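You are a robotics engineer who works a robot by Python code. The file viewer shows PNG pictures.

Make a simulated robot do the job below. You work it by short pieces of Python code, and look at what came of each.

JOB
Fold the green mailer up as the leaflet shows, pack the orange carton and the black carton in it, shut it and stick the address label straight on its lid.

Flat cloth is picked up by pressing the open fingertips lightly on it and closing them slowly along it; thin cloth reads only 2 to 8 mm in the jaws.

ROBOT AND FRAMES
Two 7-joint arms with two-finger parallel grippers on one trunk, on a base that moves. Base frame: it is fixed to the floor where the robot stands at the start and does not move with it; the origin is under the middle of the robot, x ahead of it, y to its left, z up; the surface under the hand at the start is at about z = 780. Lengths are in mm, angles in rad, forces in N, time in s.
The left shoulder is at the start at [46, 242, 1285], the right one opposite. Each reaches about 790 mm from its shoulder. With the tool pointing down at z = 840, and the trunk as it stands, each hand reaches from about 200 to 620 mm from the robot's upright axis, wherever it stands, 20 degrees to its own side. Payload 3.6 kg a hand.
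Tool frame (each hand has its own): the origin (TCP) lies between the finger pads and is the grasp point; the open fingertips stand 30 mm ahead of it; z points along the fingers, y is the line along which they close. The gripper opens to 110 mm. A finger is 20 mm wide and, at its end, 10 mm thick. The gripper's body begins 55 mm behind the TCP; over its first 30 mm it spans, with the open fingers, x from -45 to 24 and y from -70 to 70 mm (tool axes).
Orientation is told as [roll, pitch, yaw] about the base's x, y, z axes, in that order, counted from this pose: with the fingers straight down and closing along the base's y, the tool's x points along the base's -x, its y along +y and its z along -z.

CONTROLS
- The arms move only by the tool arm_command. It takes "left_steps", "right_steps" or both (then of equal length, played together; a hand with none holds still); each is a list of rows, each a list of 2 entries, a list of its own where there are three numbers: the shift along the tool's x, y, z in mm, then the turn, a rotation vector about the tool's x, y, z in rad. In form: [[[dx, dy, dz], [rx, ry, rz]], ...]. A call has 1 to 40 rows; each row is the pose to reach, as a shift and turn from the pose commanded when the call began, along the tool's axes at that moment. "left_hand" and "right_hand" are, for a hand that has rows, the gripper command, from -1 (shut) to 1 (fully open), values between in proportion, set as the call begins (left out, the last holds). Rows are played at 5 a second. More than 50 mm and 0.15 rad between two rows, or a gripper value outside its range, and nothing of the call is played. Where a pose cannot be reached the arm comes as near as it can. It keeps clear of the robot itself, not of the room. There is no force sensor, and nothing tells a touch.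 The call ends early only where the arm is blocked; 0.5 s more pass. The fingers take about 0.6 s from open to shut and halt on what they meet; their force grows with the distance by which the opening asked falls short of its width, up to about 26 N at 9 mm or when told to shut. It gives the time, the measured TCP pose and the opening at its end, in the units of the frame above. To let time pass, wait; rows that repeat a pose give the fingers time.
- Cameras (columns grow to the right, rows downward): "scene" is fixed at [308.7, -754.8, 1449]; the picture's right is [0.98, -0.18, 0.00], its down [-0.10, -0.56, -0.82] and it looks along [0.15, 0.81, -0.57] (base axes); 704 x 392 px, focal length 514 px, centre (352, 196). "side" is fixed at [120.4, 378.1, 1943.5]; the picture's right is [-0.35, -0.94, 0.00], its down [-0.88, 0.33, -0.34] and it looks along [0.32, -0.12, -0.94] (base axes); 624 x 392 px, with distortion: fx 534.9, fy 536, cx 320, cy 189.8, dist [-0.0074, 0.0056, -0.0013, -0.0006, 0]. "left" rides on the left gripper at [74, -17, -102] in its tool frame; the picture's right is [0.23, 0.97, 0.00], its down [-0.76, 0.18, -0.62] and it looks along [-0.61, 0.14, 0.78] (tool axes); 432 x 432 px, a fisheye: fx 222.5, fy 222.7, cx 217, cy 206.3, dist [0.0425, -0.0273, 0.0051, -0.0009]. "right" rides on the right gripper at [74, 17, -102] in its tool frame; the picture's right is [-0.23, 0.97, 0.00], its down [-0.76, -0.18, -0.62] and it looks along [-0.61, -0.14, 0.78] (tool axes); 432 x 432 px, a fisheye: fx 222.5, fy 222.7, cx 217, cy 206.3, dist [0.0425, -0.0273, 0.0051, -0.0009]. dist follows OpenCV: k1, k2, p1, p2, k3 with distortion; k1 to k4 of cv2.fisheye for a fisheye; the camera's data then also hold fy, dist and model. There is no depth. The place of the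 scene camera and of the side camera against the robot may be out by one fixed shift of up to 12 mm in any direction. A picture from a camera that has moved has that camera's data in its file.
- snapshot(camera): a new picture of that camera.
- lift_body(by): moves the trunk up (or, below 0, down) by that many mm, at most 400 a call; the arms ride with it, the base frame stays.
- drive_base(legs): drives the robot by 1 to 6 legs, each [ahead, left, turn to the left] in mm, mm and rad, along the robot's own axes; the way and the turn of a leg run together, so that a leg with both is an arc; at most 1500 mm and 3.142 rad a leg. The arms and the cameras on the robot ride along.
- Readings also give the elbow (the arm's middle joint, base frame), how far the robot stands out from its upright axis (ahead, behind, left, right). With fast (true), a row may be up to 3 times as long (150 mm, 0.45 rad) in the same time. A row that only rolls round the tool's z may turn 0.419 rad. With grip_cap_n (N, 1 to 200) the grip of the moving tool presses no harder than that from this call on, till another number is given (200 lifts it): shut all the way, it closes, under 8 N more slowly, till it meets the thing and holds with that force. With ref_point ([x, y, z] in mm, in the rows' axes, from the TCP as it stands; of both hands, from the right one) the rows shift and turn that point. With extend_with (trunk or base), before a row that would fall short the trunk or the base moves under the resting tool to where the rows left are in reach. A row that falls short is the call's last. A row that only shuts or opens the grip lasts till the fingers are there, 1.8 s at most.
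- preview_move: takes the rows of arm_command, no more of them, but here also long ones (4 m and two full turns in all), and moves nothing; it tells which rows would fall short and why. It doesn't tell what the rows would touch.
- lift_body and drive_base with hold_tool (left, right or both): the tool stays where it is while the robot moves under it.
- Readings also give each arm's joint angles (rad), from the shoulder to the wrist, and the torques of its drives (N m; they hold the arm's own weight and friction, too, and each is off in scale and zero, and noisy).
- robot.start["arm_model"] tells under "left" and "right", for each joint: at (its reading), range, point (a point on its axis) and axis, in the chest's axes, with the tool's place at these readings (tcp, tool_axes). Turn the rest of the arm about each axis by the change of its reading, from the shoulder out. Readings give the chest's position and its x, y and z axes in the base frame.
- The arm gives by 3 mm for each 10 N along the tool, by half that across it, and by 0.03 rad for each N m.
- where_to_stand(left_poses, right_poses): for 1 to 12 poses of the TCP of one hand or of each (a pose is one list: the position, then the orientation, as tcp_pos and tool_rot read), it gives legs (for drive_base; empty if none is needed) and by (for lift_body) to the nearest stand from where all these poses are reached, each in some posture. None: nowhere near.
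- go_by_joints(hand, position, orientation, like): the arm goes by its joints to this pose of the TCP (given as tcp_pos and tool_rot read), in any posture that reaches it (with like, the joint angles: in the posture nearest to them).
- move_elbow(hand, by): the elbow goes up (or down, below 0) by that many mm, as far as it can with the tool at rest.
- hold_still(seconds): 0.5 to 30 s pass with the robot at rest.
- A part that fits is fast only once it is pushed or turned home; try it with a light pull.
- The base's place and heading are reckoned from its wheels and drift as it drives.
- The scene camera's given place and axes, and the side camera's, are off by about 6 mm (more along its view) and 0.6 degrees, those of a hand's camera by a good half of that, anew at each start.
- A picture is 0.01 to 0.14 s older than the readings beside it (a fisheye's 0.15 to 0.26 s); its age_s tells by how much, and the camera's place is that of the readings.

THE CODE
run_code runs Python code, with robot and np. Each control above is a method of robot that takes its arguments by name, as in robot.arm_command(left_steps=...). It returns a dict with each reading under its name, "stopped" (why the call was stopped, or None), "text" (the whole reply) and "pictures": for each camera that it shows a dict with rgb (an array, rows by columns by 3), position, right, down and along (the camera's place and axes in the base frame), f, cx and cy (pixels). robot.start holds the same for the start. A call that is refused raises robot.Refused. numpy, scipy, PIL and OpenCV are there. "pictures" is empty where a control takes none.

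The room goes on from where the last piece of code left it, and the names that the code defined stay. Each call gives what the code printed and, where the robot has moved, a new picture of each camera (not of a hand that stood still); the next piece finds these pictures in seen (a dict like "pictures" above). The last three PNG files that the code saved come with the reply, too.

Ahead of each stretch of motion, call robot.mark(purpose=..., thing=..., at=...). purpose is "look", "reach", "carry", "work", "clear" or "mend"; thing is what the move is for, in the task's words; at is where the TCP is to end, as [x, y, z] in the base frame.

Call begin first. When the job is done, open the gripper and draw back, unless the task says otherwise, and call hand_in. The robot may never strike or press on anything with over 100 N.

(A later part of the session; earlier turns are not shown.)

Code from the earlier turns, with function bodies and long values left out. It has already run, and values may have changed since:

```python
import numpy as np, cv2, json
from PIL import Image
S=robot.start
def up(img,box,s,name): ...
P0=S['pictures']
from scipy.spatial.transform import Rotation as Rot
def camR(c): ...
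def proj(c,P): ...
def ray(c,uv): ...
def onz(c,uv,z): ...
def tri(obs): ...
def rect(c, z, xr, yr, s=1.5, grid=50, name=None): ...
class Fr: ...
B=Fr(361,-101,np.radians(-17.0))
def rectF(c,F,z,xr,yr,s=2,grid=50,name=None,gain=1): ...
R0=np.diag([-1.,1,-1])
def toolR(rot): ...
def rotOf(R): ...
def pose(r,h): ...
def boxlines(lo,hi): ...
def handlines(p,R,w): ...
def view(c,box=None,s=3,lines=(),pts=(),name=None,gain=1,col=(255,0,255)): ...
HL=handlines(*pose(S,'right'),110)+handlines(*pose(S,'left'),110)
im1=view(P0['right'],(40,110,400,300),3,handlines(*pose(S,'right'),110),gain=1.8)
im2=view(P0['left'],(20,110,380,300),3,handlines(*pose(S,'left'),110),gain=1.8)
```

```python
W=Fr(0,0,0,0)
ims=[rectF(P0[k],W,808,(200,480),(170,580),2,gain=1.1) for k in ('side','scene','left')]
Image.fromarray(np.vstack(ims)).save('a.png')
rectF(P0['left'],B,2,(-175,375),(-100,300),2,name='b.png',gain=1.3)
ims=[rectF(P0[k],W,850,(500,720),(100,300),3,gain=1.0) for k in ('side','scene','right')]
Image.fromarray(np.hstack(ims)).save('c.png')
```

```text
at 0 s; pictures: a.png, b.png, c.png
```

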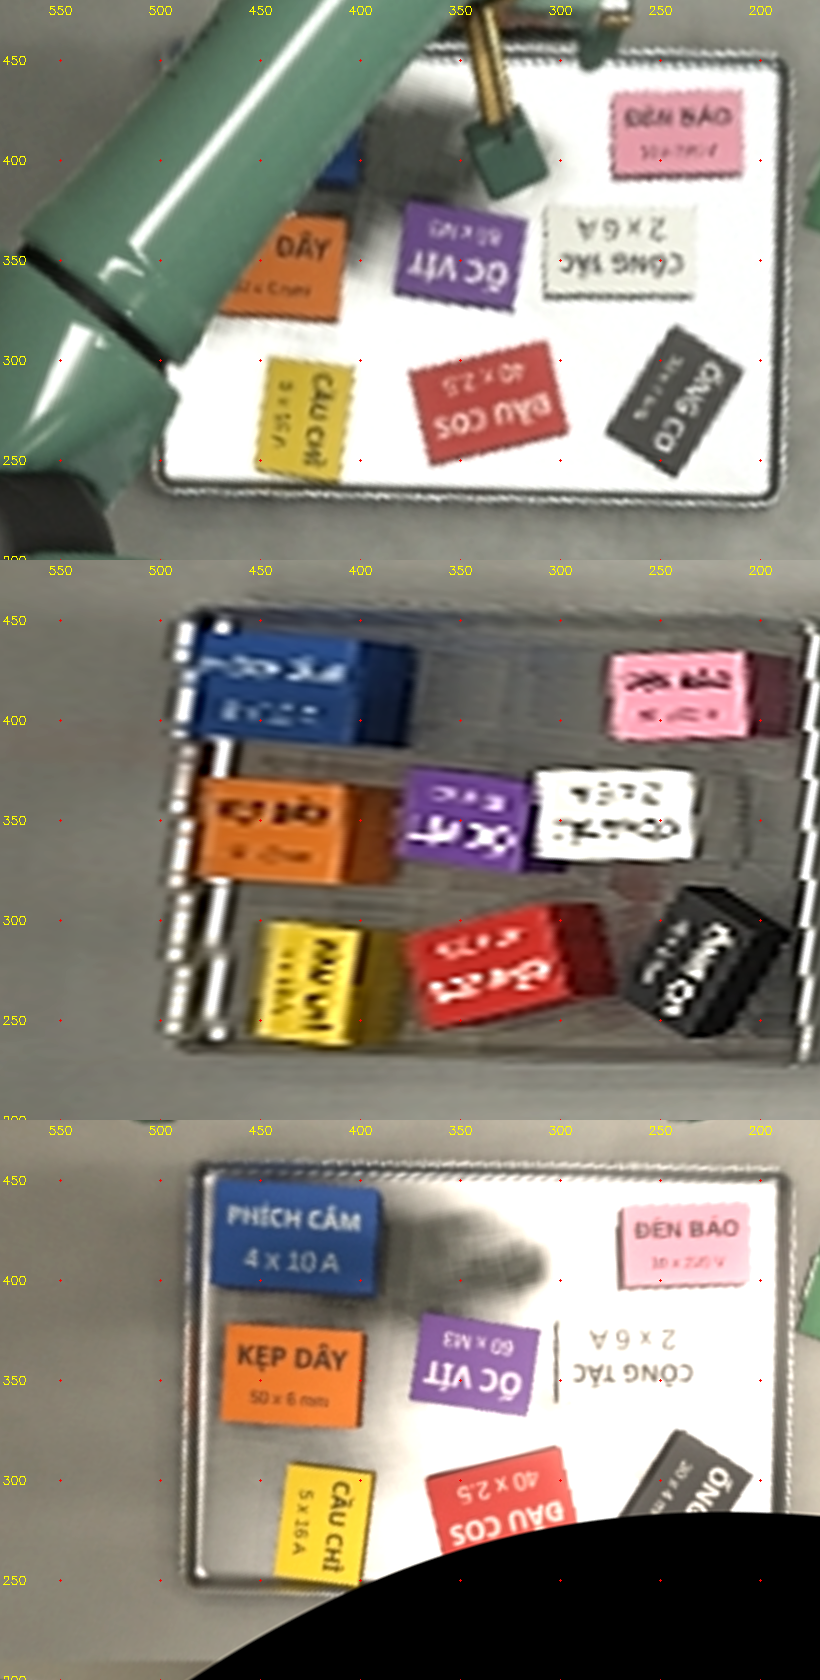

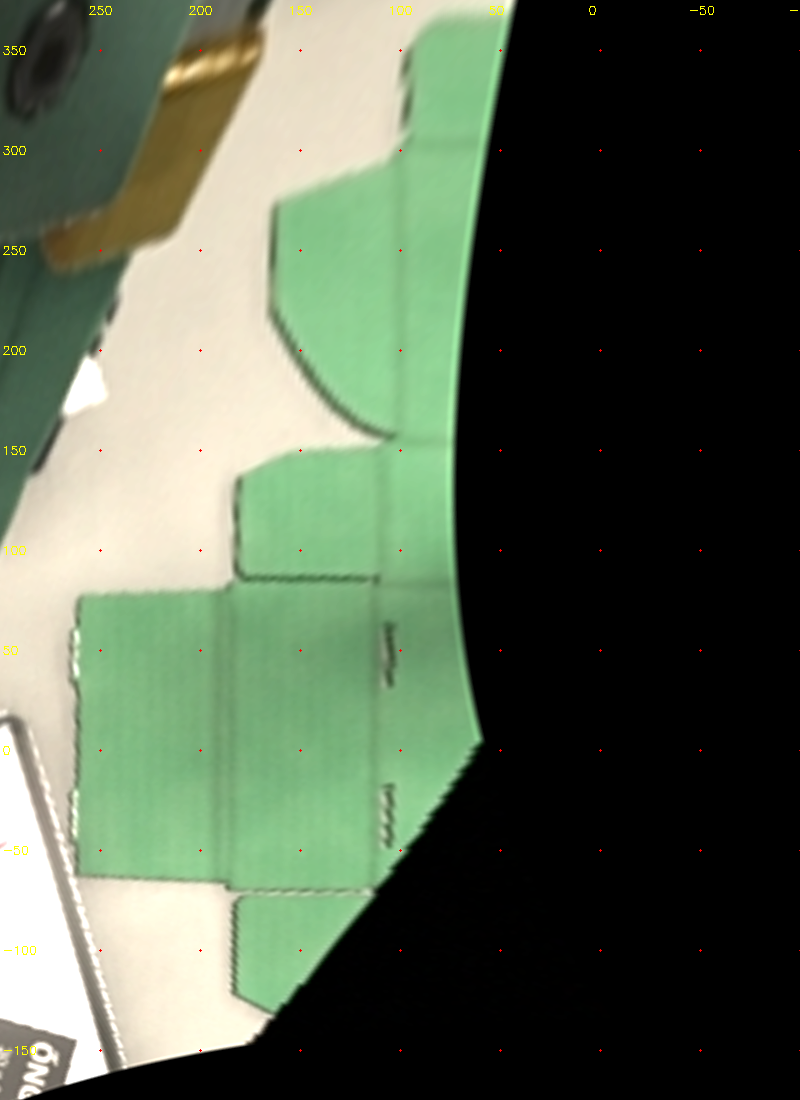

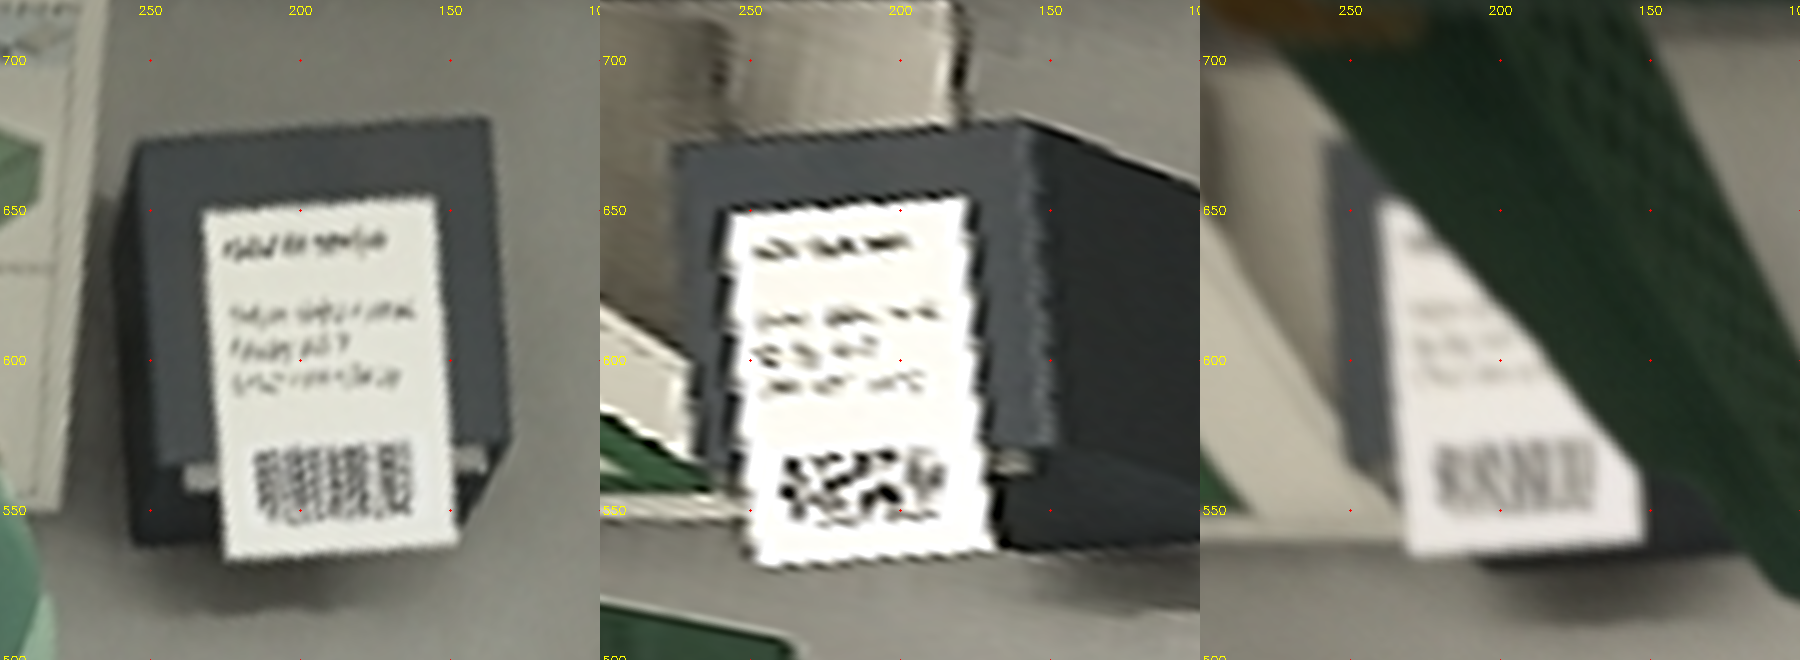

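```python
from scipy.optimize import least_squares
def unrect(c,F,z,xr,yr,s,px): return proj(c,F.w([xr[1]-px[1]/s,yr[1]-px[0]/s,z]))
def uncrop(box,s,px): return (np.array(px)+0.5)/s-0.5+box[:2]
blank={ 'sLB':dict(side=(377,672),scene=(353,682),right=(373,670),left=(389,654)),
 'sLF':dict(side=(375,833),scene=(353,842),right=(372,829),left=(388,816)),
 'sRB':dict(side=(826,675),scene=(804,682),right=(821,671)),
 'sRF':dict(side=(825,836),scene=(804,843),right=(820,831)),
 'iLB':dict(side=(69,609),scene=(47,620),right=(65,609),left=(81,596)),
 'iLF':dict(side=(67,886),scene=(46,901),right=(64,887),left=(79,877)),
 'iRB':dict(side=(1135,620),right=(1129,613)),
 'iRF':dict(side=(1132,900),right=(1127,891)),
 'dL':dict(side=(268,216),scene=(243,227),right=(262,218),left=(277,204)),
 'dR':dict(side=(947,224),scene=(924,230),right=(937,222)),
 'eLB':dict(side=(229,494),scene=(204,504),right=(226,492),left=(241,477)),
 'eRB':dict(side=(977,498),scene=(957,506),right=(971,494)),
 'eLF':dict(side=(225,1010),scene=(201,1022),right=(222,1006),left=(238,994)),
 'eRF':dict(side=(974,1014),scene=(954,1020),right=(969,1011))}
OBS=[] # (camname, cam, pointname or xyz, uv, sigma)
for n,d in blank.items():
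    for k,px in d.items(): OBS.append((k,P0[k],n,unrect(P0[k],B,2,(-175,375),(-300,300),2,px),0.5))
tray={'pk1':dict(side=(743,90),scene=(748,651),left=(749,1203)),'pk2':dict(side=(612,92),scene=(610,655),left=(622,1208)),
 'pk3':dict(side=(743,174),scene=(748,736),left=(749,1284)),
 'or1':dict(side=(347,215),scene=(346,784),left=(364,1328)),'or2':dict(side=(338,319),scene=(341,881),left=(359,1427)),
 'or3':dict(scene=(201,779),left=(226,1324)),'or4':dict(scene=(195,876),left=(221,1421)),
 'ye1':dict(side=(269,356),scene=(264,922),left=(289,1463)),'ye2':dict(side=(355,364),scene=(362,927),left=(373,1470)),
 'rd1':dict(side=(408,371),scene=(403,935),left=(427,1477)),'rd2':dict(side=(548,341),scene=(549,904),left=(559,1447)),
 'bk1':dict(side=(675,325),scene=(684,887),left=(681,1431)),'bk2':dict(side=(744,370),left=(752,1475)),'bk3':dict(side=(675,477),scene=(684,1037)),'bk4':dict(side=(606,432),scene=(615,992)),
 'pu1':dict(side=(407,201),scene=(407,767),left=(423,1313)),'pu2':dict(side=(528,219),left=(539,1331))}
off=dict(side=0,scene=560,left=1120)
for n,d in tray.items():
    for k,px in d.items(): OBS.append((k,P0[k],n,unrect(P0[k],W,808,(200,480),(170,580),2,(px[0],px[1]-off[k])),0.7))
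lab={'l1':dict(side=(203,212),scene=(728,214),right=(1378,206)),'l2':dict(side=(435,196),scene=(966,197)),'l3':dict(side=(226,560),scene=(752,567),right=(1408,556)),'l4':dict(side=(458,543),scene=(992,549),right=(1645,540))}
off=dict(side=0,scene=600,right=1200)
for n,d in lab.items():
    for k,px in d.items(): OBS.append((k,P0[k],n,unrect(P0[k],W,850,(500,720),(100,300),3,(px[0]-off[k],px[1])),0.6))
def tp(r,h,v): p,R=pose(r,h); return p+R@np.array(v,float)
bx=np.array([40,110])
for v,px in (((10,-55,30),(297,202)),((-10,-55,30),(324,264)),((10,55,30),(779,99)),((-10,55,30),(783,176))): OBS.append(('right',P0['right'],tp(S,'right',v),uncrop(bx,3,px),1.2))
bx=np.array([20,110])
for v,px in (((10,-55,30),(333,102)),((-10,-55,30),(333,181)),((10,55,30),(820,202)),((-10,55,30),(791,262))): OBS.append(('left',P0['left'],tp(S,'left',v),uncrop(bx,3,px),1.2))
bx=np.array([270,20])
for h,v,px in (('right',(0,-62,30),(672,1108)),('right',(10,55,30),(523,824)),('left',(0,-62,30),(329,644)),('left',(10,55,30),(253,478))): OBS.append(('scene',P0['scene'],tp(S,h,v),uncrop(bx,8,px),0.8))
OBS.append(('side',P0['side'],tp(S,'right',(10,59,30)),uncrop(np.array([420,40]),6,(128,659)),0.8))
OBS.append(('side',P0['side'],tp(S,'left',(10,-59,30)),uncrop(np.array([220,150]),6,(522,441)),0.8))
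CN=['scene','side','left','right']
def corr(c,d):
    R=camR(c); c2=dict(c); c2['position']=c['position']+R.T@d[:3]; R2=Rot.from_rotvec(d[3:]).as_matrix()@R
    c2['right'],c2['down'],c2['along']=R2; return c2
def BA(OBS,flat):
    names=sorted({o[2] for o in OBS if isinstance(o[2],str)})
    X0=np.array([tri([(o[1],o[3]) for o in OBS if isinstance(o[2],str) and o[2]==n])[0] for n in names])
    def res(x):
        D=x[:24].reshape(4,6); zt=x[24]; sh=x[25:28]; X=x[28:].reshape(-1,3); r=[]
        for k,c,n,uv,sg in OBS:
            P=X[names.index(n)] if isinstance(n,str) else n
            r+=list((proj(corr(c,D[CN.index(k)]),P)-uv)/sg)
        for i,k in enumerate(CN):
            if i<2: r+=list((D[i,:3]-camR(P0[k])@sh)/[4,4,7])+list(D[i,3:]/0.007)
            else: r+=list(D[i,:3]/[2.5,2.5,4])+list(D[i,3:]/0.005)
        r+=list(sh/6); r.append((zt-782)/5)
        r+=[(X[names.index(n),2]-zt)/0.3 for n in flat if n in names]
        return np.array(r)
    s=least_squares(res,np.r_[np.zeros(24),782,0,0,0,X0.ravel()],loss='soft_l1',x_scale='jac')
    cov=np.linalg.inv(s.jac.T@s.jac)
    print('rms',np.sqrt(np.mean(res(s.x)**2)),'zt',s.x[24],'+-',np.sqrt(cov[24,24]))
    return dict(zip(CN,s.x[:24].reshape(4,6))),dict(zip(names,s.x[28:].reshape(-1,3))),s
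np.set_printoptions(precision=3,suppress=True,linewidth=160)
CAL,PT,sol=BA(OBS,list(blank))
print(CAL)
for n,p in PT.items(): print(n,p.round(1),B.l(p).round(1))
```

```text
rms 0.4293265920189116 zt 780.2726864312266 +- 1.334619441354289
{'scene': array([ 7.423,  2.9  , -3.264,  0.005, -0.002,  0.   ]), 'side': array([ 1.549, -3.855,  7.258,  0.   ,  0.002,  0.004]), 'left': array([ 4.108, -0.385,  2.999,  0.001, -0.002, -0.002]), 'right': array([-1.202,  1.037,  4.202,  0.003,  0.   , -0.   ])}
bk1 [324.6 240.7 794.1] [-134.8  316.1   14.1]
bk2 [301.9 204.8 795.2] [-145.9  275.2   15.2]
bk3 [248.3 239.2 795.2] [-207.2  292.4   15.2]
bk4 [270.9 274.1 795. ] [-195.8  332.3   15. ]
dL [669.2 -19.5 780.2] [270.9 168.1   0.2]
dR [ 568.8 -342.1  780.2] [ 269.2 -169.8    0.2]
eLB [543.   38.4 780.3] [133.3 186.5   0.3]
eLF [297.8 114.7 780.3] [-123.5  187.8    0.3]
eRB [ 432.9 -317.4  780.3] [ 132.  -186.     0.3]
eRF [ 187.5 -241.1  780.3] [-124.9 -184.7    0.3]
iLB [510.6 131.4 780.2] [ 75.1 266.    0.2]
iLF [377.6 172.7 780.2] [-64.1 266.6   0.2]
iRB [ 352.9 -375.3  780.3] [  72.5 -264.6    0.3]
iRF [ 220.2 -333.7  780.3] [ -66.7 -263.7    0.3]
l1 [650.9 233.3 853.2] [179.5 404.5  73.2]
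l2 [657.1 156.  852.6] [208.1 332.3  72.6]
l3 [535.7 224.6 853.2] [ 71.9 362.4  73.2]
l4 [541.8 147.6 852.3] [100.2 290.6  72.3]
or1 [377.7 404.9 797.5] [-131.9  488.7   17.5]
or2 [326.9 408.2 796.3] [-181.5  477.    16.3]
or3 [379.6 475.9 797.9] [-150.8  557.1   17.9]
or4 [330.  478.4 798.1] [-199.   545.    18.1]
pk1 [442.8 206.2 795.4] [-11.6 317.7  15.4]
pk2 [440.1 272.3 797.3] [-33.5 380.1  17.3]
pk3 [400.6 206.3 795.6] [-52.  305.4  15.6]
pu1 [385.5 374.7 797.2] [-115.7  462.1   17.2]
pu2 [376.  315.  799.9] [-107.3  402.2   19.9]
rd1 [300.9 372.9 798.7] [-196.   435.6   18.7]
rd2 [316.3 304.4 796.5] [-161.3  374.6   16.5]
sLB [436.8  -6.2 780.3] [ 44.7 112.9   0.3]
sLF [360.6  17.5 780.3] [-35.  113.3   0.3]
sRB [ 370.7 -219.6  780.3] [  44.  -110.6    0.3]
sRF [ 294.2 -196.   780.3] [ -36.1 -110.4    0.3]
ye1 [308.  443.6 797.9] [-209.9  505.3   17.9]
ye2 [304.4 400.8 795. ] [-200.8  463.3   15. ]
at 0 s; pictures: none, as the robot has not moved
```

```python
from scipy.spatial.transform import Slerp
B=Fr(365.5,-101.1,np.radians(-17.2),780.)
AM=S['arm_model']; LAST=S
def chest(r): return np.array(r['chest position'],float), np.array(r['chest axes'],float).T
def fk(h,q,r=None,pts=False):
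    m=AM[h]; R=np.eye(3); t=np.zeros(3); P=[]
    for i in range(7):
        a=np.array(m['axis'][i]);a/=np.linalg.norm(a); p=np.array(m['point'][i])
        P.append(R@p+t)
        Ri=Rot.from_rotvec(a*(q[i]-m['at'][i])).as_matrix()
        t=t+R@(p-Ri@p); R=R@Ri
    cp,cR=chest(r or LAST)
    p=cp+cR@(R@np.array(m['tcp'])+t); RR=cR@R@np.array(m['tool_axes']).T
    if pts: return p,RR,[cp+cR@x for x in P]
    return p,RR
print(fk('right',S['right_joint angles'],pts=True), fk('left',S['left_joint angles']))
def ik(h,p,R,q0,r=None,w=2.):
    rg=np.array(AM[h]['range']); q0=np.clip(q0,rg[:,0]+.02,rg[:,1]-.02)
    def f(q):
        a,b=fk(h,q,r); return np.r_[a-p,200*Rot.from_matrix(b@R.T).as_rotvec(),w*(q-q0)]
    s=least_squares(f,q0,bounds=(rg[:,0]+.01,rg[:,1]-.01)); return s.x,np.linalg.norm(s.fun[:6])
def Rz(a): return Rot.from_euler('z',a,degrees=True).as_matrix()
def Rx(a): return Rot.from_euler('x',a,degrees=True).as_matrix()
def Ry(a): return Rot.from_euler('y',a,degrees=True).as_matrix()
def ori(yaw,ra=0,rb=0,F=None):
    # yaw in the box frame, then tilt about the box's a axis (ra) and b axis (rb), degrees
    F=F or B; return F.R@Ry(rb)@Rx(ra)@Rz(yaw)@R0
def at(tip,R,loc=(0,0,30),F=None):
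    # pose whose tool point loc sits at box-frame point tip
    F=F or B; return (F.w(tip)-R@np.array(loc,float),R)
CMD={h:pose(S,h) for h in ('left','right')}
def rel(h,poses,base=None):
    p0,Rb=base or CMD[h]
    return [[(Rb.T@(p-p0)).round(3).tolist(),Rot.from_matrix(Rb.T@R).as_rotvec().round(5).tolist()] for p,R in poses]
for h,P in (('left',at((10,60,2),ori(-90))),('right',at((-95,-60,2),ori(90))),('right',at((-95,-60,2),ori(-90))),('left',at((10,60,2),ori(0))),('right',at((300,-60,2),ori(90)))):
    q,e=ik(h,*P,np.array(S[h+'_joint angles'])); print(h,P[0],q,round(e,1), fk(h,q,pts=True)[2][3])
    print(robot.preview_move(**{h+'_steps':rel(h,[P])})['text'])
```

```text
(array([ 438.716,  -35.91 , 1073.93 ]), array([[-1.   ,  0.001, -0.001],
       [ 0.001,  1.   ,  0.001],
       [ 0.001,  0.001, -1.   ]]), [array([  46.662, -174.   , 1284.912]), array([  46.662, -242.   , 1284.926]), array([ 134.928, -268.229, 1301.656]), array([ 350.169, -302.698, 1333.767]), array([ 397.864, -220.842, 1314.364]), array([ 438.779,  -36.062, 1263.937]), array([ 438.741,  -36.018, 1208.992])]) (array([413.774, 355.91 , 994.839]), array([[-1.   ,  0.001,  0.001],
       [ 0.001,  1.   , -0.   ],
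       [-0.001,  0.   , -1.   ]]))
left [392.795 -46.74  812.   ] [ 0.897 -0.013 -1.474  1.176  1.336 -1.654 -0.15 ] 0.1 [ 277.298  208.392 1075.332]
left hand would fall short: row 1 (row 1: the arm would meet the other arm; short by 133.0 mm and 0.559 rad; another posture of the arm reaches the last pose; with extend_with the robot looks for a place from which the rows are in reach)
right [ 257.006 -130.324  812.   ] [ 1.425  0.341 -2.441  2.017 -2.593  1.044 -2.646] 0.0 [ 335.018 -328.574 1198.064]
every row is in reach
right [ 257.006 -130.324  812.   ] [ 0.957  0.618 -1.857  2.016 -2.852  1.514 -0.094] 0.1 [ 250.633 -399.975 1107.072]
every row is in reach
left [392.795 -46.74  812.   ] [ 0.84  -0.021 -1.383  1.175  1.279 -1.713  1.402] 0.0 [ 266.547  206.17  1064.424]
left hand would fall short: row 1 (row 1: the arm would meet the other arm; short by 134.0 mm and 0.087 rad; another posture of the arm reaches the last pose; with extend_with the robot looks for a place from which the rows are in reach)
right [ 634.341 -247.129  812.   ] [ 1.486  0.294 -2.556  1.075 -2.081  0.411 -2.992] 107.0 [ 342.414 -316.881 1213.424]
right hand would fall short: row 1 (row 1: joint 7 at its end (1 is at the shoulder); short by 233.0 mm and 0.75 rad; the last pose is in reach with the trunk moved by -150.0 mm; with extend_with the robot looks for a place from which the rows are in reach)
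at 0 s; pictures: scene, side
```

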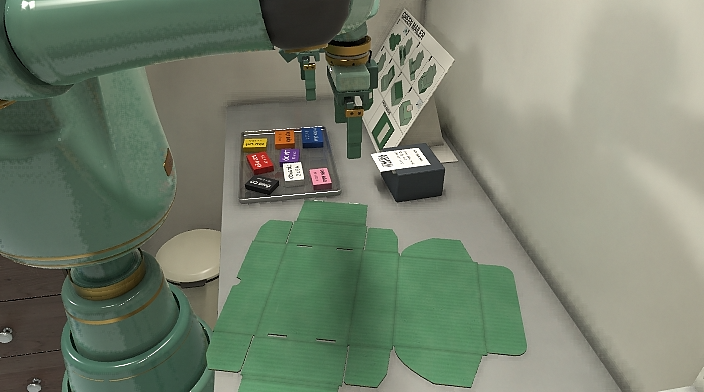

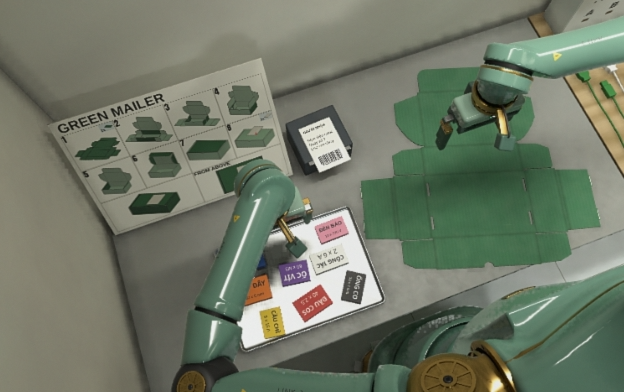

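```python
from scipy.interpolate import PchipInterpolator
CAMH={}
def fix(pics): return {k:corr(c,CAL[k]) for k,c in pics.items()}
def plen(ps,v,w): return np.array([max(np.linalg.norm(b[0]-a[0])/v,Rot.from_matrix(a[1].T@b[1]).magnitude()/w,1e-6) for a,b in zip(ps[:-1],ps[1:])])
def path(start,wps,n=None,v=40,w=0.13,smooth=True,ease=True):
    ps=[start]+list(wps); d=plen(ps,v,w); t=np.r_[0,np.cumsum(d)]
    if n is None: n=max(1,int(np.ceil(t[-1]*(1.12 if ease else 1))))
    u=np.arange(1,n+1)/n
    if ease and n>=5:
        sp=np.ones(n); sp[0]=0.7; sp[-1]=0.5; u=np.cumsum(sp)/sp.sum()
    u=np.clip(u*t[-1],0,t[-1]); P=np.array([p for p,_ in ps])
    pos=PchipInterpolator(t,P)(u) if smooth and len(ps)>2 else np.stack([np.interp(u,t,P[:,i]) for i in range(3)],1)
    Rs=Slerp(t,Rot.from_matrix([R for _,R in ps]))(u).as_matrix()
    return list(zip(pos,Rs))
LOG=[]
def report(r,hs=('left','right')):
    for h in hs:
        p,R=pose(r,h); pc,Rc=CMD[h]
        print(h,'tcp',p,'tipB',B.l(p+R@[0,0,30]).round(1),'errB',(B.R.T@(p-pc)).round(1),'rerr',(B.R.T@Rot.from_matrix(R@Rc.T).as_rotvec()).round(3),'w',r[h+'_width'],'q',np.round(r[h+'_joint angles'],2))
    print('t',r['time_s'],'stopped',r['stopped'],'chest',r['chest position'])
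def rows2(L,Rr):
    n=max(len(L or []),len(Rr or [])); kw={}
    for h,X in (('left',L),('right',Rr)):
        if X: kw[h+'_steps']=rel(h,list(X)+[X[-1]]*(n-len(X)))
    return kw
def prev(L=None,R=None):
    t=robot.preview_move(**rows2(L,R))['text']; print('preview:',t); return 'every row is in reach' in t and 'fall short' not in t
def play(L=None,R=None,lh=None,rh=None,quiet=False,**kw):
    global LAST,PIC
    k=rows2(L,R)
    if lh is not None: k['left_hand']=lh/55-1
    if rh is not None: k['right_hand']=rh/55-1
    r=robot.arm_command(**k,**kw); LAST=r; LOG.append(r)
    for h,X in (('left',L),('right',R)):
        if X: CMD[h]=X[-1]
    if r['stopped'] or 'short' in r['text']:
        print('!!',r['text']); report(r); raise RuntimeError('stopped')
    if not quiet: report(r)
    return r
def both(Lw,Rw,v=40,w=0.13,**kw):
    n=max(len(path(CMD['left'],Lw,v=v,w=w)),len(path(CMD['right'],Rw,v=v,w=w)))
    return path(CMD['left'],Lw,n,v,w,**kw),path(CMD['right'],Rw,n,v,w,**kw)
RL=ori(-90,ra=-12); RR=ori(90,rb=-2)
print(RL[:,2]@B.R, RR[:,1]@B.R)
Lw=[at((10,170,130),ori(-55,ra=-8)),at((10,55,22),RL)]
Rw=[at((-70,-55,140),ori(65,rb=-1)),at((-156,-60,22),RR,(0,52,30))]
L,R_=both(Lw,Rw); print(len(L))
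if prev(L,R_):
    robot.mark(purpose='reach',thing='green mailer: base and front wall',at=R_[-1][0].tolist())
    r=play(L,R_,lh=50,rh=104)
```

```text
[-0.    -0.208 -0.978] [-0.999  0.    -0.035]
17
preview: every row is in reach
left tcp [392.9 -46.7 831.2] tipB [10.1 53.8 21.9] errB [ 0.1 -1.2 -0.1] rerr [-0.001  0.    -0.004] w 49.7 q [ 0.76  0.07 -1.21  1.3   1.32 -1.66 -0.31]
right tcp [ 247.4 -128.5  834.6] tipB [-103.8  -61.1   24.6] errB [ 0.4 -1.1  0.8] rerr [-0.001  0.005  0.   ] w 103.8 q [ 1.46  0.34 -2.44  2.12 -2.66  1.13 -2.59]
t 3.9 stopped None chest [27.4, -0.5, 1285.9]
at 4 s; pictures: scene, right, left, side
```

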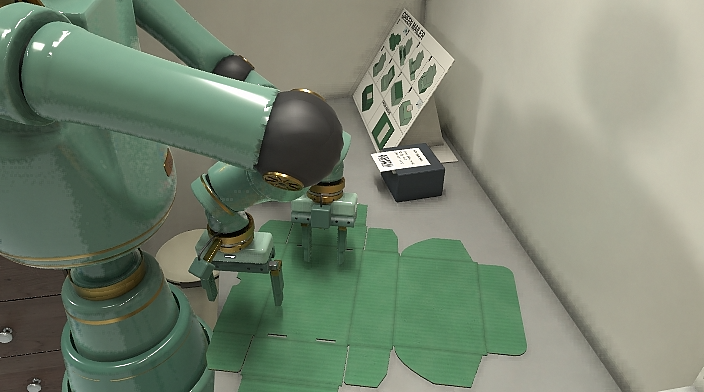

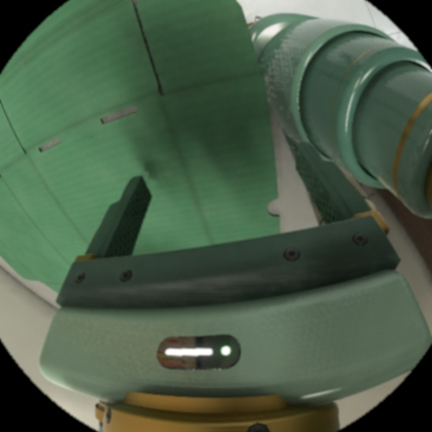

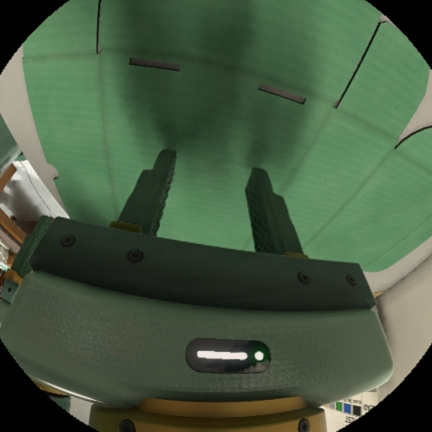

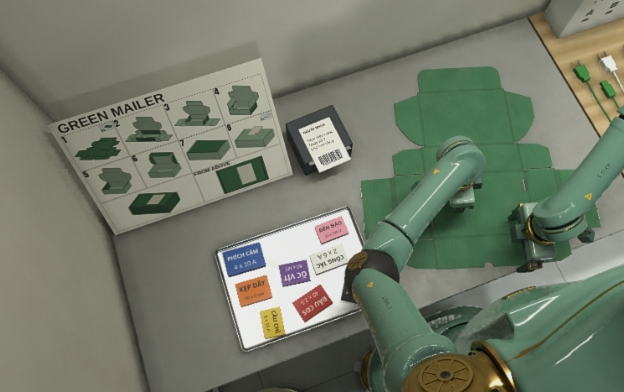

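```python
P1=seen; S1=r
C=fix(P1)
a=rectF(C['right'],B,1,(-170,100),(-200,60),3.5,grid=25,gain=1.5); b=rectF(C['left'],B,1,(-170,100),(-60,200),3.5,grid=25,gain=1.5)
Image.fromarray(np.hstack([b,a])).save('a.png')
# leaflet rectified
src=np.float32([[48,125],[261,58],[292,175],[116,235]]); dst=np.float32([[0,0],[1400,0],[1400,990],[0,990]])
Image.fromarray(cv2.warpPerspective(P1['side']['rgb'],cv2.getPerspectiveTransform(src,dst),(1400,990),flags=cv2.INTER_CUBIC)).save('b.png')
HL=handlines(*pose(r,'right'),104)+handlines(*pose(r,'left'),50)
view(C['scene'],(180,170,380,330),6,HL,name='c.png',gain=1.3)
```

```text
at 4 s; pictures: a.png, b.png, c.png
```

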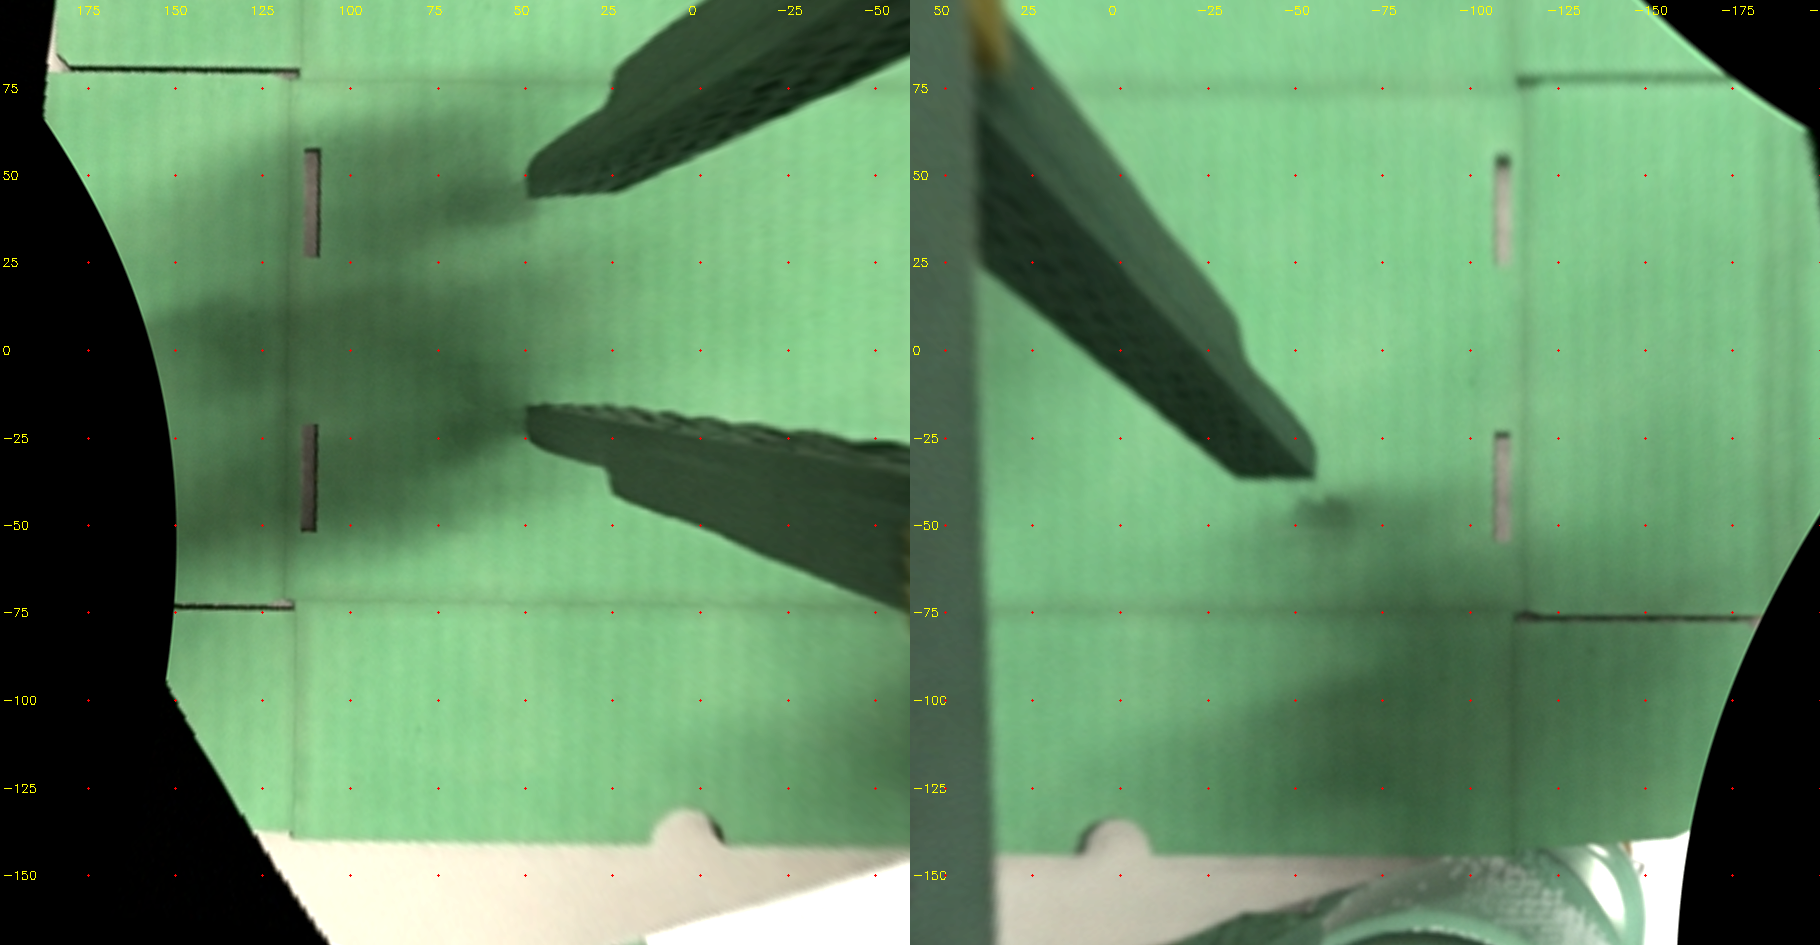

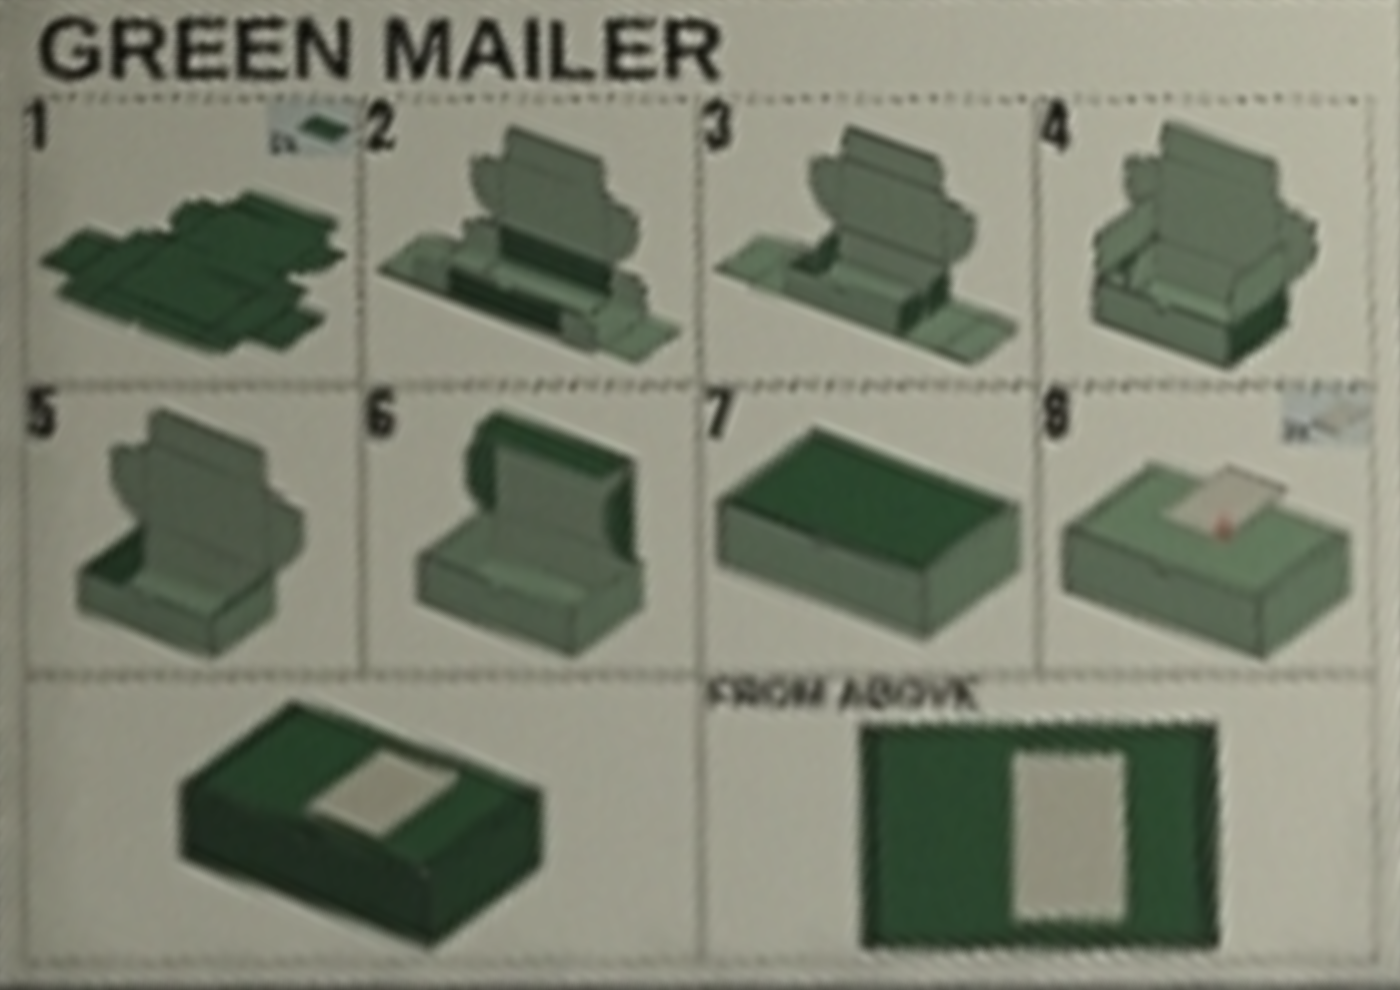

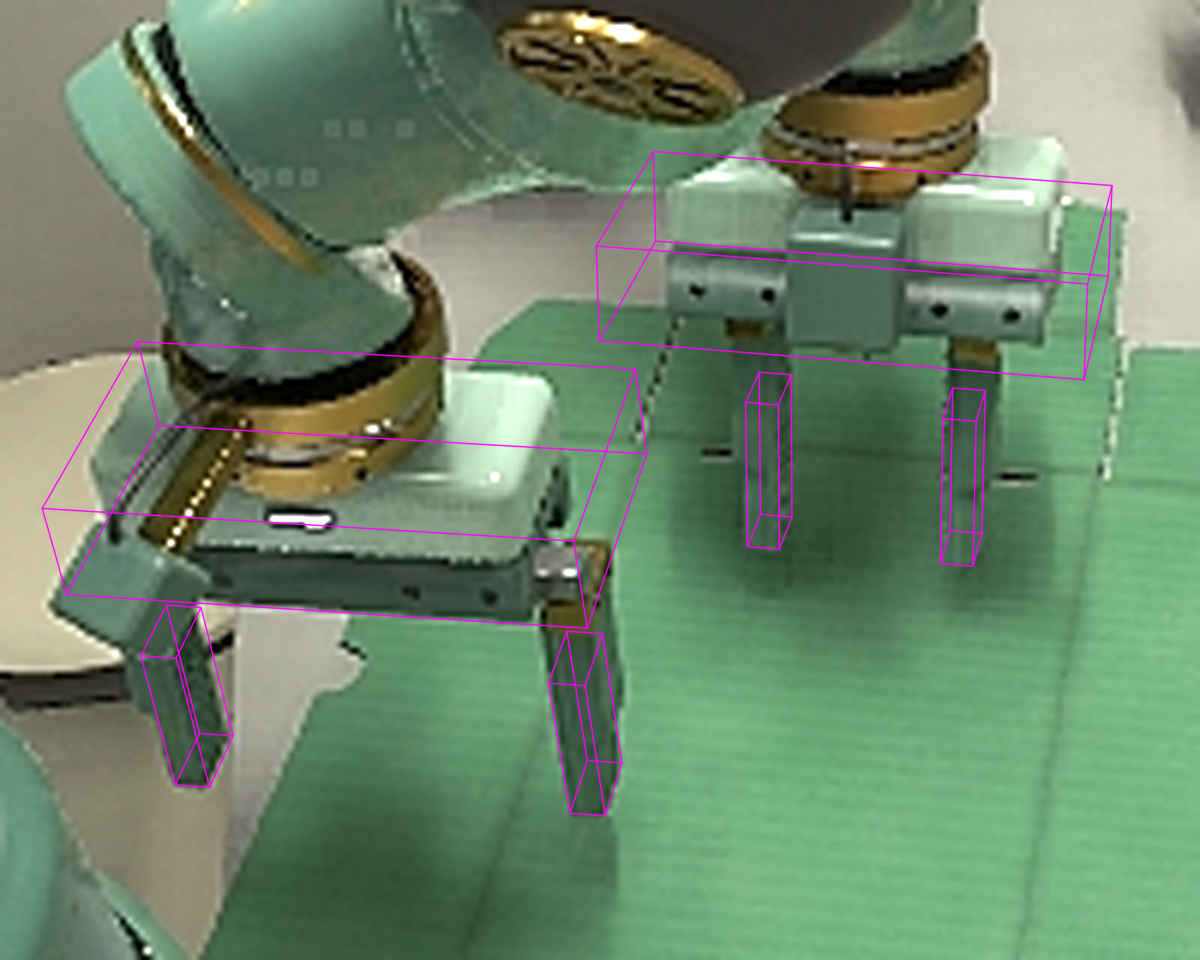

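```python
for n,px in (('sLB',(312,203)),('sLF',(309,478)),('notch',(686,809)),('fl',(292,838))): OBS.append(('left',P1['left'],n,unrect(C['left'],B,1,(-170,100),(-60,200),3.5,px),0.7))
for n,px in (('sRB',(1503,209)),('sRF',(1502,486)),('notch',(1117,820))): OBS.append(('right',P1['right'],n,unrect(C['right'],B,1,(-170,100),(-200,60),3.5,(px[0]-910,px[1])),0.7))
B0=Fr(361,-101,np.radians(-17.0))
for k,n,px in (('side','notch',(596,1027)),('scene','notch',(579,1038)),('side','fl',(367,1044)),('scene','fl',(346,1056))): OBS.append((k,P0[k],n,unrect(P0[k],B0,2,(-175,375),(-300,300),2,px),0.5))
CAL,PT,sol=BA(OBS,list(blank)+['notch','fl'])
print(CAL)
for n in list(blank)+['notch','fl']: print(n,PT[n].round(1),B.l(PT[n]).round(1))
print(S['left_joint torques'],r['left_joint torques'],r['right_joint torques'])
```

```text
rms 0.555051044456919 zt 780.9510996547865 +- 0.7581628472510106
{'scene': array([ 9.168,  3.659,  0.206,  0.004, -0.   ,  0.002]), 'side': array([ 3.083, -3.484, 10.14 , -0.   ,  0.003,  0.006]), 'left': array([ 1.916, -0.424,  0.764,  0.005, -0.008, -0.002]), 'right': array([-1.669,  0.228,  3.926,  0.007, -0.002, -0.001])}
sLB [437.5  -6.3 781. ] [ 40.8 111.8   1. ]
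sLF [361.6  17.4 781. ] [-38.7 112.1   1. ]
sRB [ 371.9 -218.2  781. ] [  40.8 -110.     1. ]
sRF [ 295.8 -194.6  781. ] [ -38.9 -109.9    1. ]
iLB [511.1 131.5 781. ] [ 70.3 265.3   1. ]
iLF [378.2 172.3 781. ] [-68.7 264.9   1. ]
iRB [ 354.4 -373.8  781. ] [  70.  -263.8    1. ]
iRF [ 222.1 -332.4  780.9] [ -68.6 -263.4    0.9]
dL [669.6 -18.6 781. ] [266.1 168.7   1. ]
dR [ 569.6 -340.5  781. ] [ 265.8 -168.3    1. ]
eLB [543.6  38.8 781. ] [128.8 186.3   1. ]
eRB [ 434.1 -316.1  781. ] [ 129.1 -185.1    1. ]
eLF [298.7 114.4 781. ] [-127.5  186.1    1. ]
eRF [ 189.6 -240.3  780.9] [-126.9 -184.9    0.9]
notch [237.2 -60.  780.8] [-134.7    1.4    0.8]
fl [262.5  52.5 780.8] [-143.9  116.2    0.8]
[11.37, 5.66, 6.72, 1.83, -0.03, -0.01, -0.04] [12.37, -3.86, 4.47, 4.85, 0.02, 0.23, -0.03] [9.17, 0.27, 4.05, 5.02, -0.25, 0.07, 0.2]
at 4 s; pictures: none, as the robot has not moved
```

```python
L=path(CMD['left'],[at((10,55,-1),RL)],n=3); R_=path(CMD['right'],[at((-149,-60,-1.5),RR,(0,52,30))],n=3)
robot.mark(purpose='reach',thing='green mailer: base and front wall',at=R_[-1][0].tolist())
r=play(L,R_)
print(r['left_joint torques'],r['right_joint torques'])
def tipB(r,h,loc): return B.l(tp(r,h,loc)).round(2)
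print(tipB(r,'right',(0,52,30)),tipB(r,'right',(0,-52,30)),tipB(r,'left',(10,25,30)),tipB(r,'left',(10,-25,30)))
C=fix(r['pictures']) ; print(C.keys())
```

```text
left tcp [392.  -47.1 814.7] tipB [ 9.3 53.   5.4] errB [-0.7 -1.8  6.4] rerr [-0.006 -0.001 -0.005] w 49.7 q [ 0.75  0.05 -1.21  1.24  1.28 -1.6  -0.37]
right tcp [ 253.3 -129.4  812.1] tipB [-97.9 -60.2   2.1] errB [-0.7 -0.2  1.8] rerr [ 0.     0.004 -0.001] w 103.4 q [ 1.42  0.33 -2.45  2.03 -2.66  1.08 -2.6 ]
t 4.8 stopped None chest [25.4, 0.5, 1286.8]
[9.08, -2.03, 1.5, 1.98, -0.41, -0.08, 0.0] [7.67, 0.61, 3.52, 4.41, -0.11, -0.02, 0.1]
[-149.86  -60.18    0.5 ] [-45.91 -60.24   3.73] [34.39 62.67  3.28] [-15.61  62.91   3.23]
dict_keys([])
at 5 s; pictures: scene, right, left, side
```

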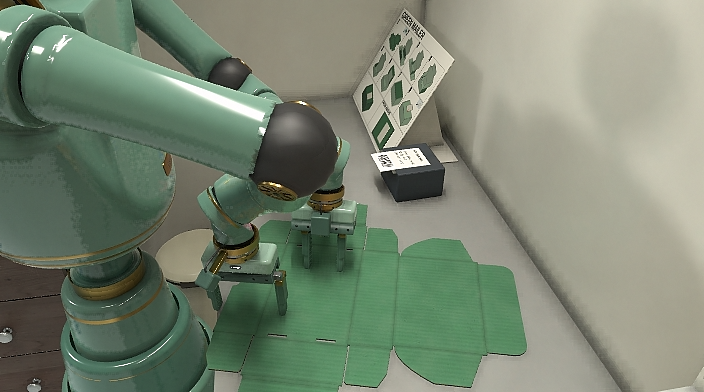

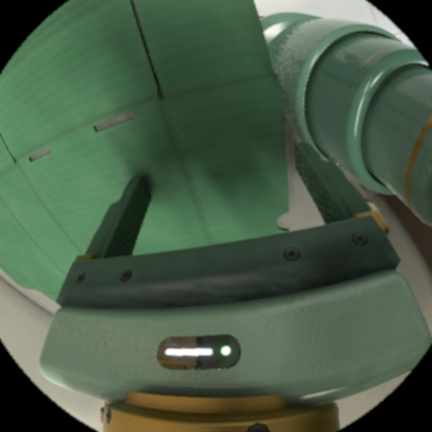

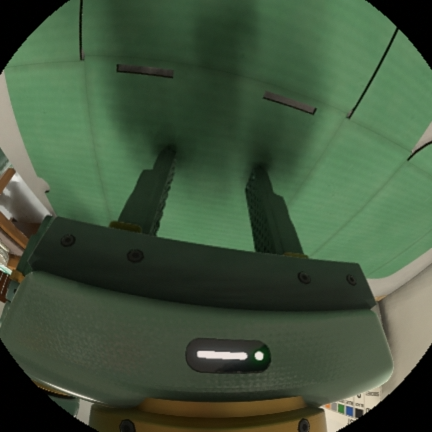

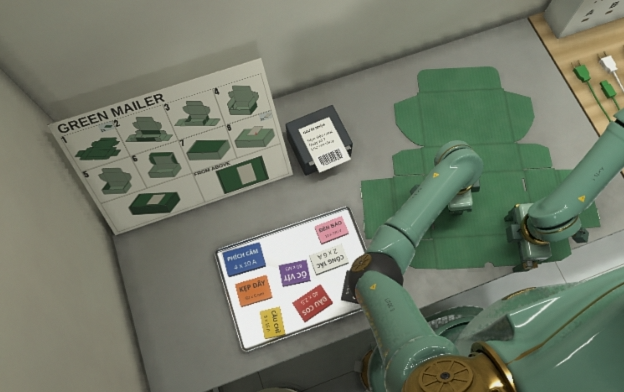

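```python
R_=path(CMD['right'],[at((-141,-60,-0.8),RR,(0,52,30))],n=2)
robot.mark(purpose='work',thing='green mailer: front wall',at=at((-95,-60,45),RR,(0,52,30))[0].tolist())
r=play(None,R_)
print(r['left_joint torques'],r['right_joint torques'])
w=r['right_width']/2
print(tipB(r,'right',(0,w,30)),tipB(r,'right',(0,-w,30)))
c=corr(robot.snapshot(camera='right')['pictures']['right'],CAL['right'])
view(c,(230,100,350,240),7,name='a.png',gain=1.5)
```

```text
left tcp [392.1 -47.1 814.7] tipB [ 9.5 53.1  5.4] errB [-0.6 -1.8  6.4] rerr [-0.004 -0.002 -0.004] w 49.7 q [ 0.75  0.05 -1.21  1.24  1.28 -1.6  -0.37]
right tcp [ 258.6 -131.4  811.3] tipB [-92.4 -60.5   1.3] errB [-3.1 -0.6  0.3] rerr [0.003 0.009 0.001] w 104.6 q [ 1.43  0.34 -2.45  2.02 -2.63  1.06 -2.62]
t 5.5 stopped None chest [25.4, 0.6, 1286.6]
[8.91, -2.14, 1.13, 1.69, -0.28, -0.18, -0.03] [9.94, 1.33, 3.86, 1.99, -0.51, 0.56, 0.11]
[-144.66  -60.53   -0.05] [-40.1  -60.4    2.67]
at 6 s; pictures: scene, right, side, a.png
```

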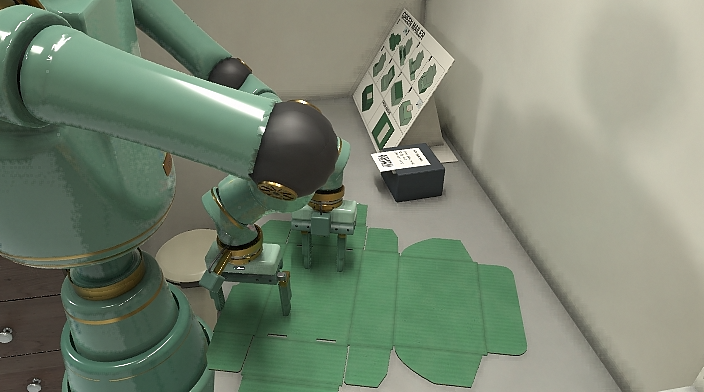

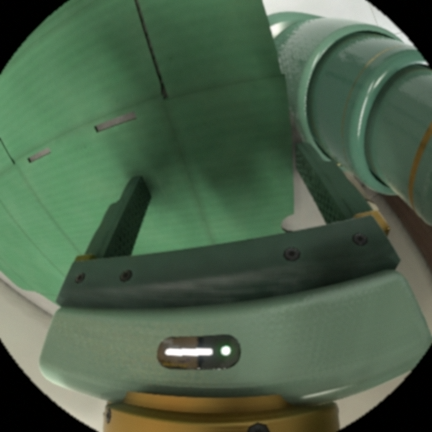

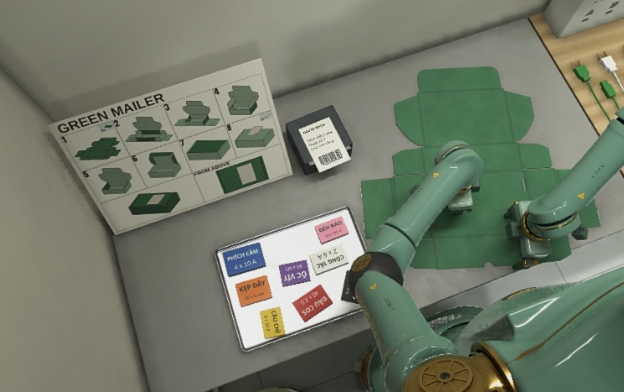

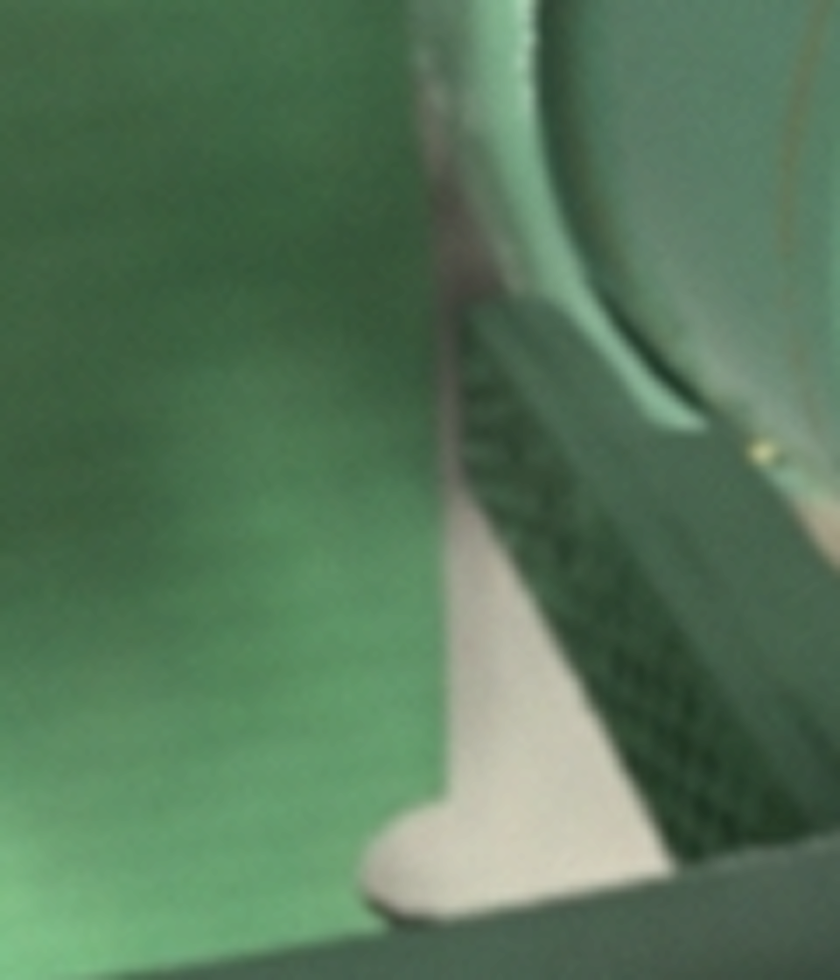

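```python
def arc(phi,rad): return -73.5-rad*np.cos(np.radians(phi)), 1.5+rad*np.sin(np.radians(phi))
R_=[at((arc(f,67.5)[0],-60,arc(f,67.5)[1]),RR,(0,52,30)) for f in (4,11,19,27,35)]
r=play(None,R_)
print(r['left_joint torques'],r['right_joint torques'])
w=r['right_width']/2
print(tipB(r,'right',(0,w,30)),tipB(r,'right',(0,-w,30)))
```

```text
left tcp [393.  -48.3 814.3] tipB [10.7 52.2  5. ] errB [ 0.7 -2.7  6. ] rerr [-0.006 -0.002  0.   ] w 49.8 q [ 0.75  0.05 -1.21  1.24  1.28 -1.6  -0.36]
right tcp [ 273.6 -134.6  852.2] tipB [-76.8 -59.1  42.2] errB [-0.   0.8  0.2] rerr [ 0.004 -0.002 -0.001] w 103.9 q [ 1.55  0.37 -2.44  2.12 -2.56  1.08 -2.65]
t 7.0 stopped None chest [26.5, 0.6, 1285.9]
[8.57, -2.04, 1.15, 1.74, -0.37, -0.04, -0.24] [9.26, -0.32, 4.41, 4.7, -0.12, 0.14, 0.13]
[-128.69  -59.02   40.3 ] [-24.86 -59.1   44.14]
at 7 s; pictures: scene, right, side
```

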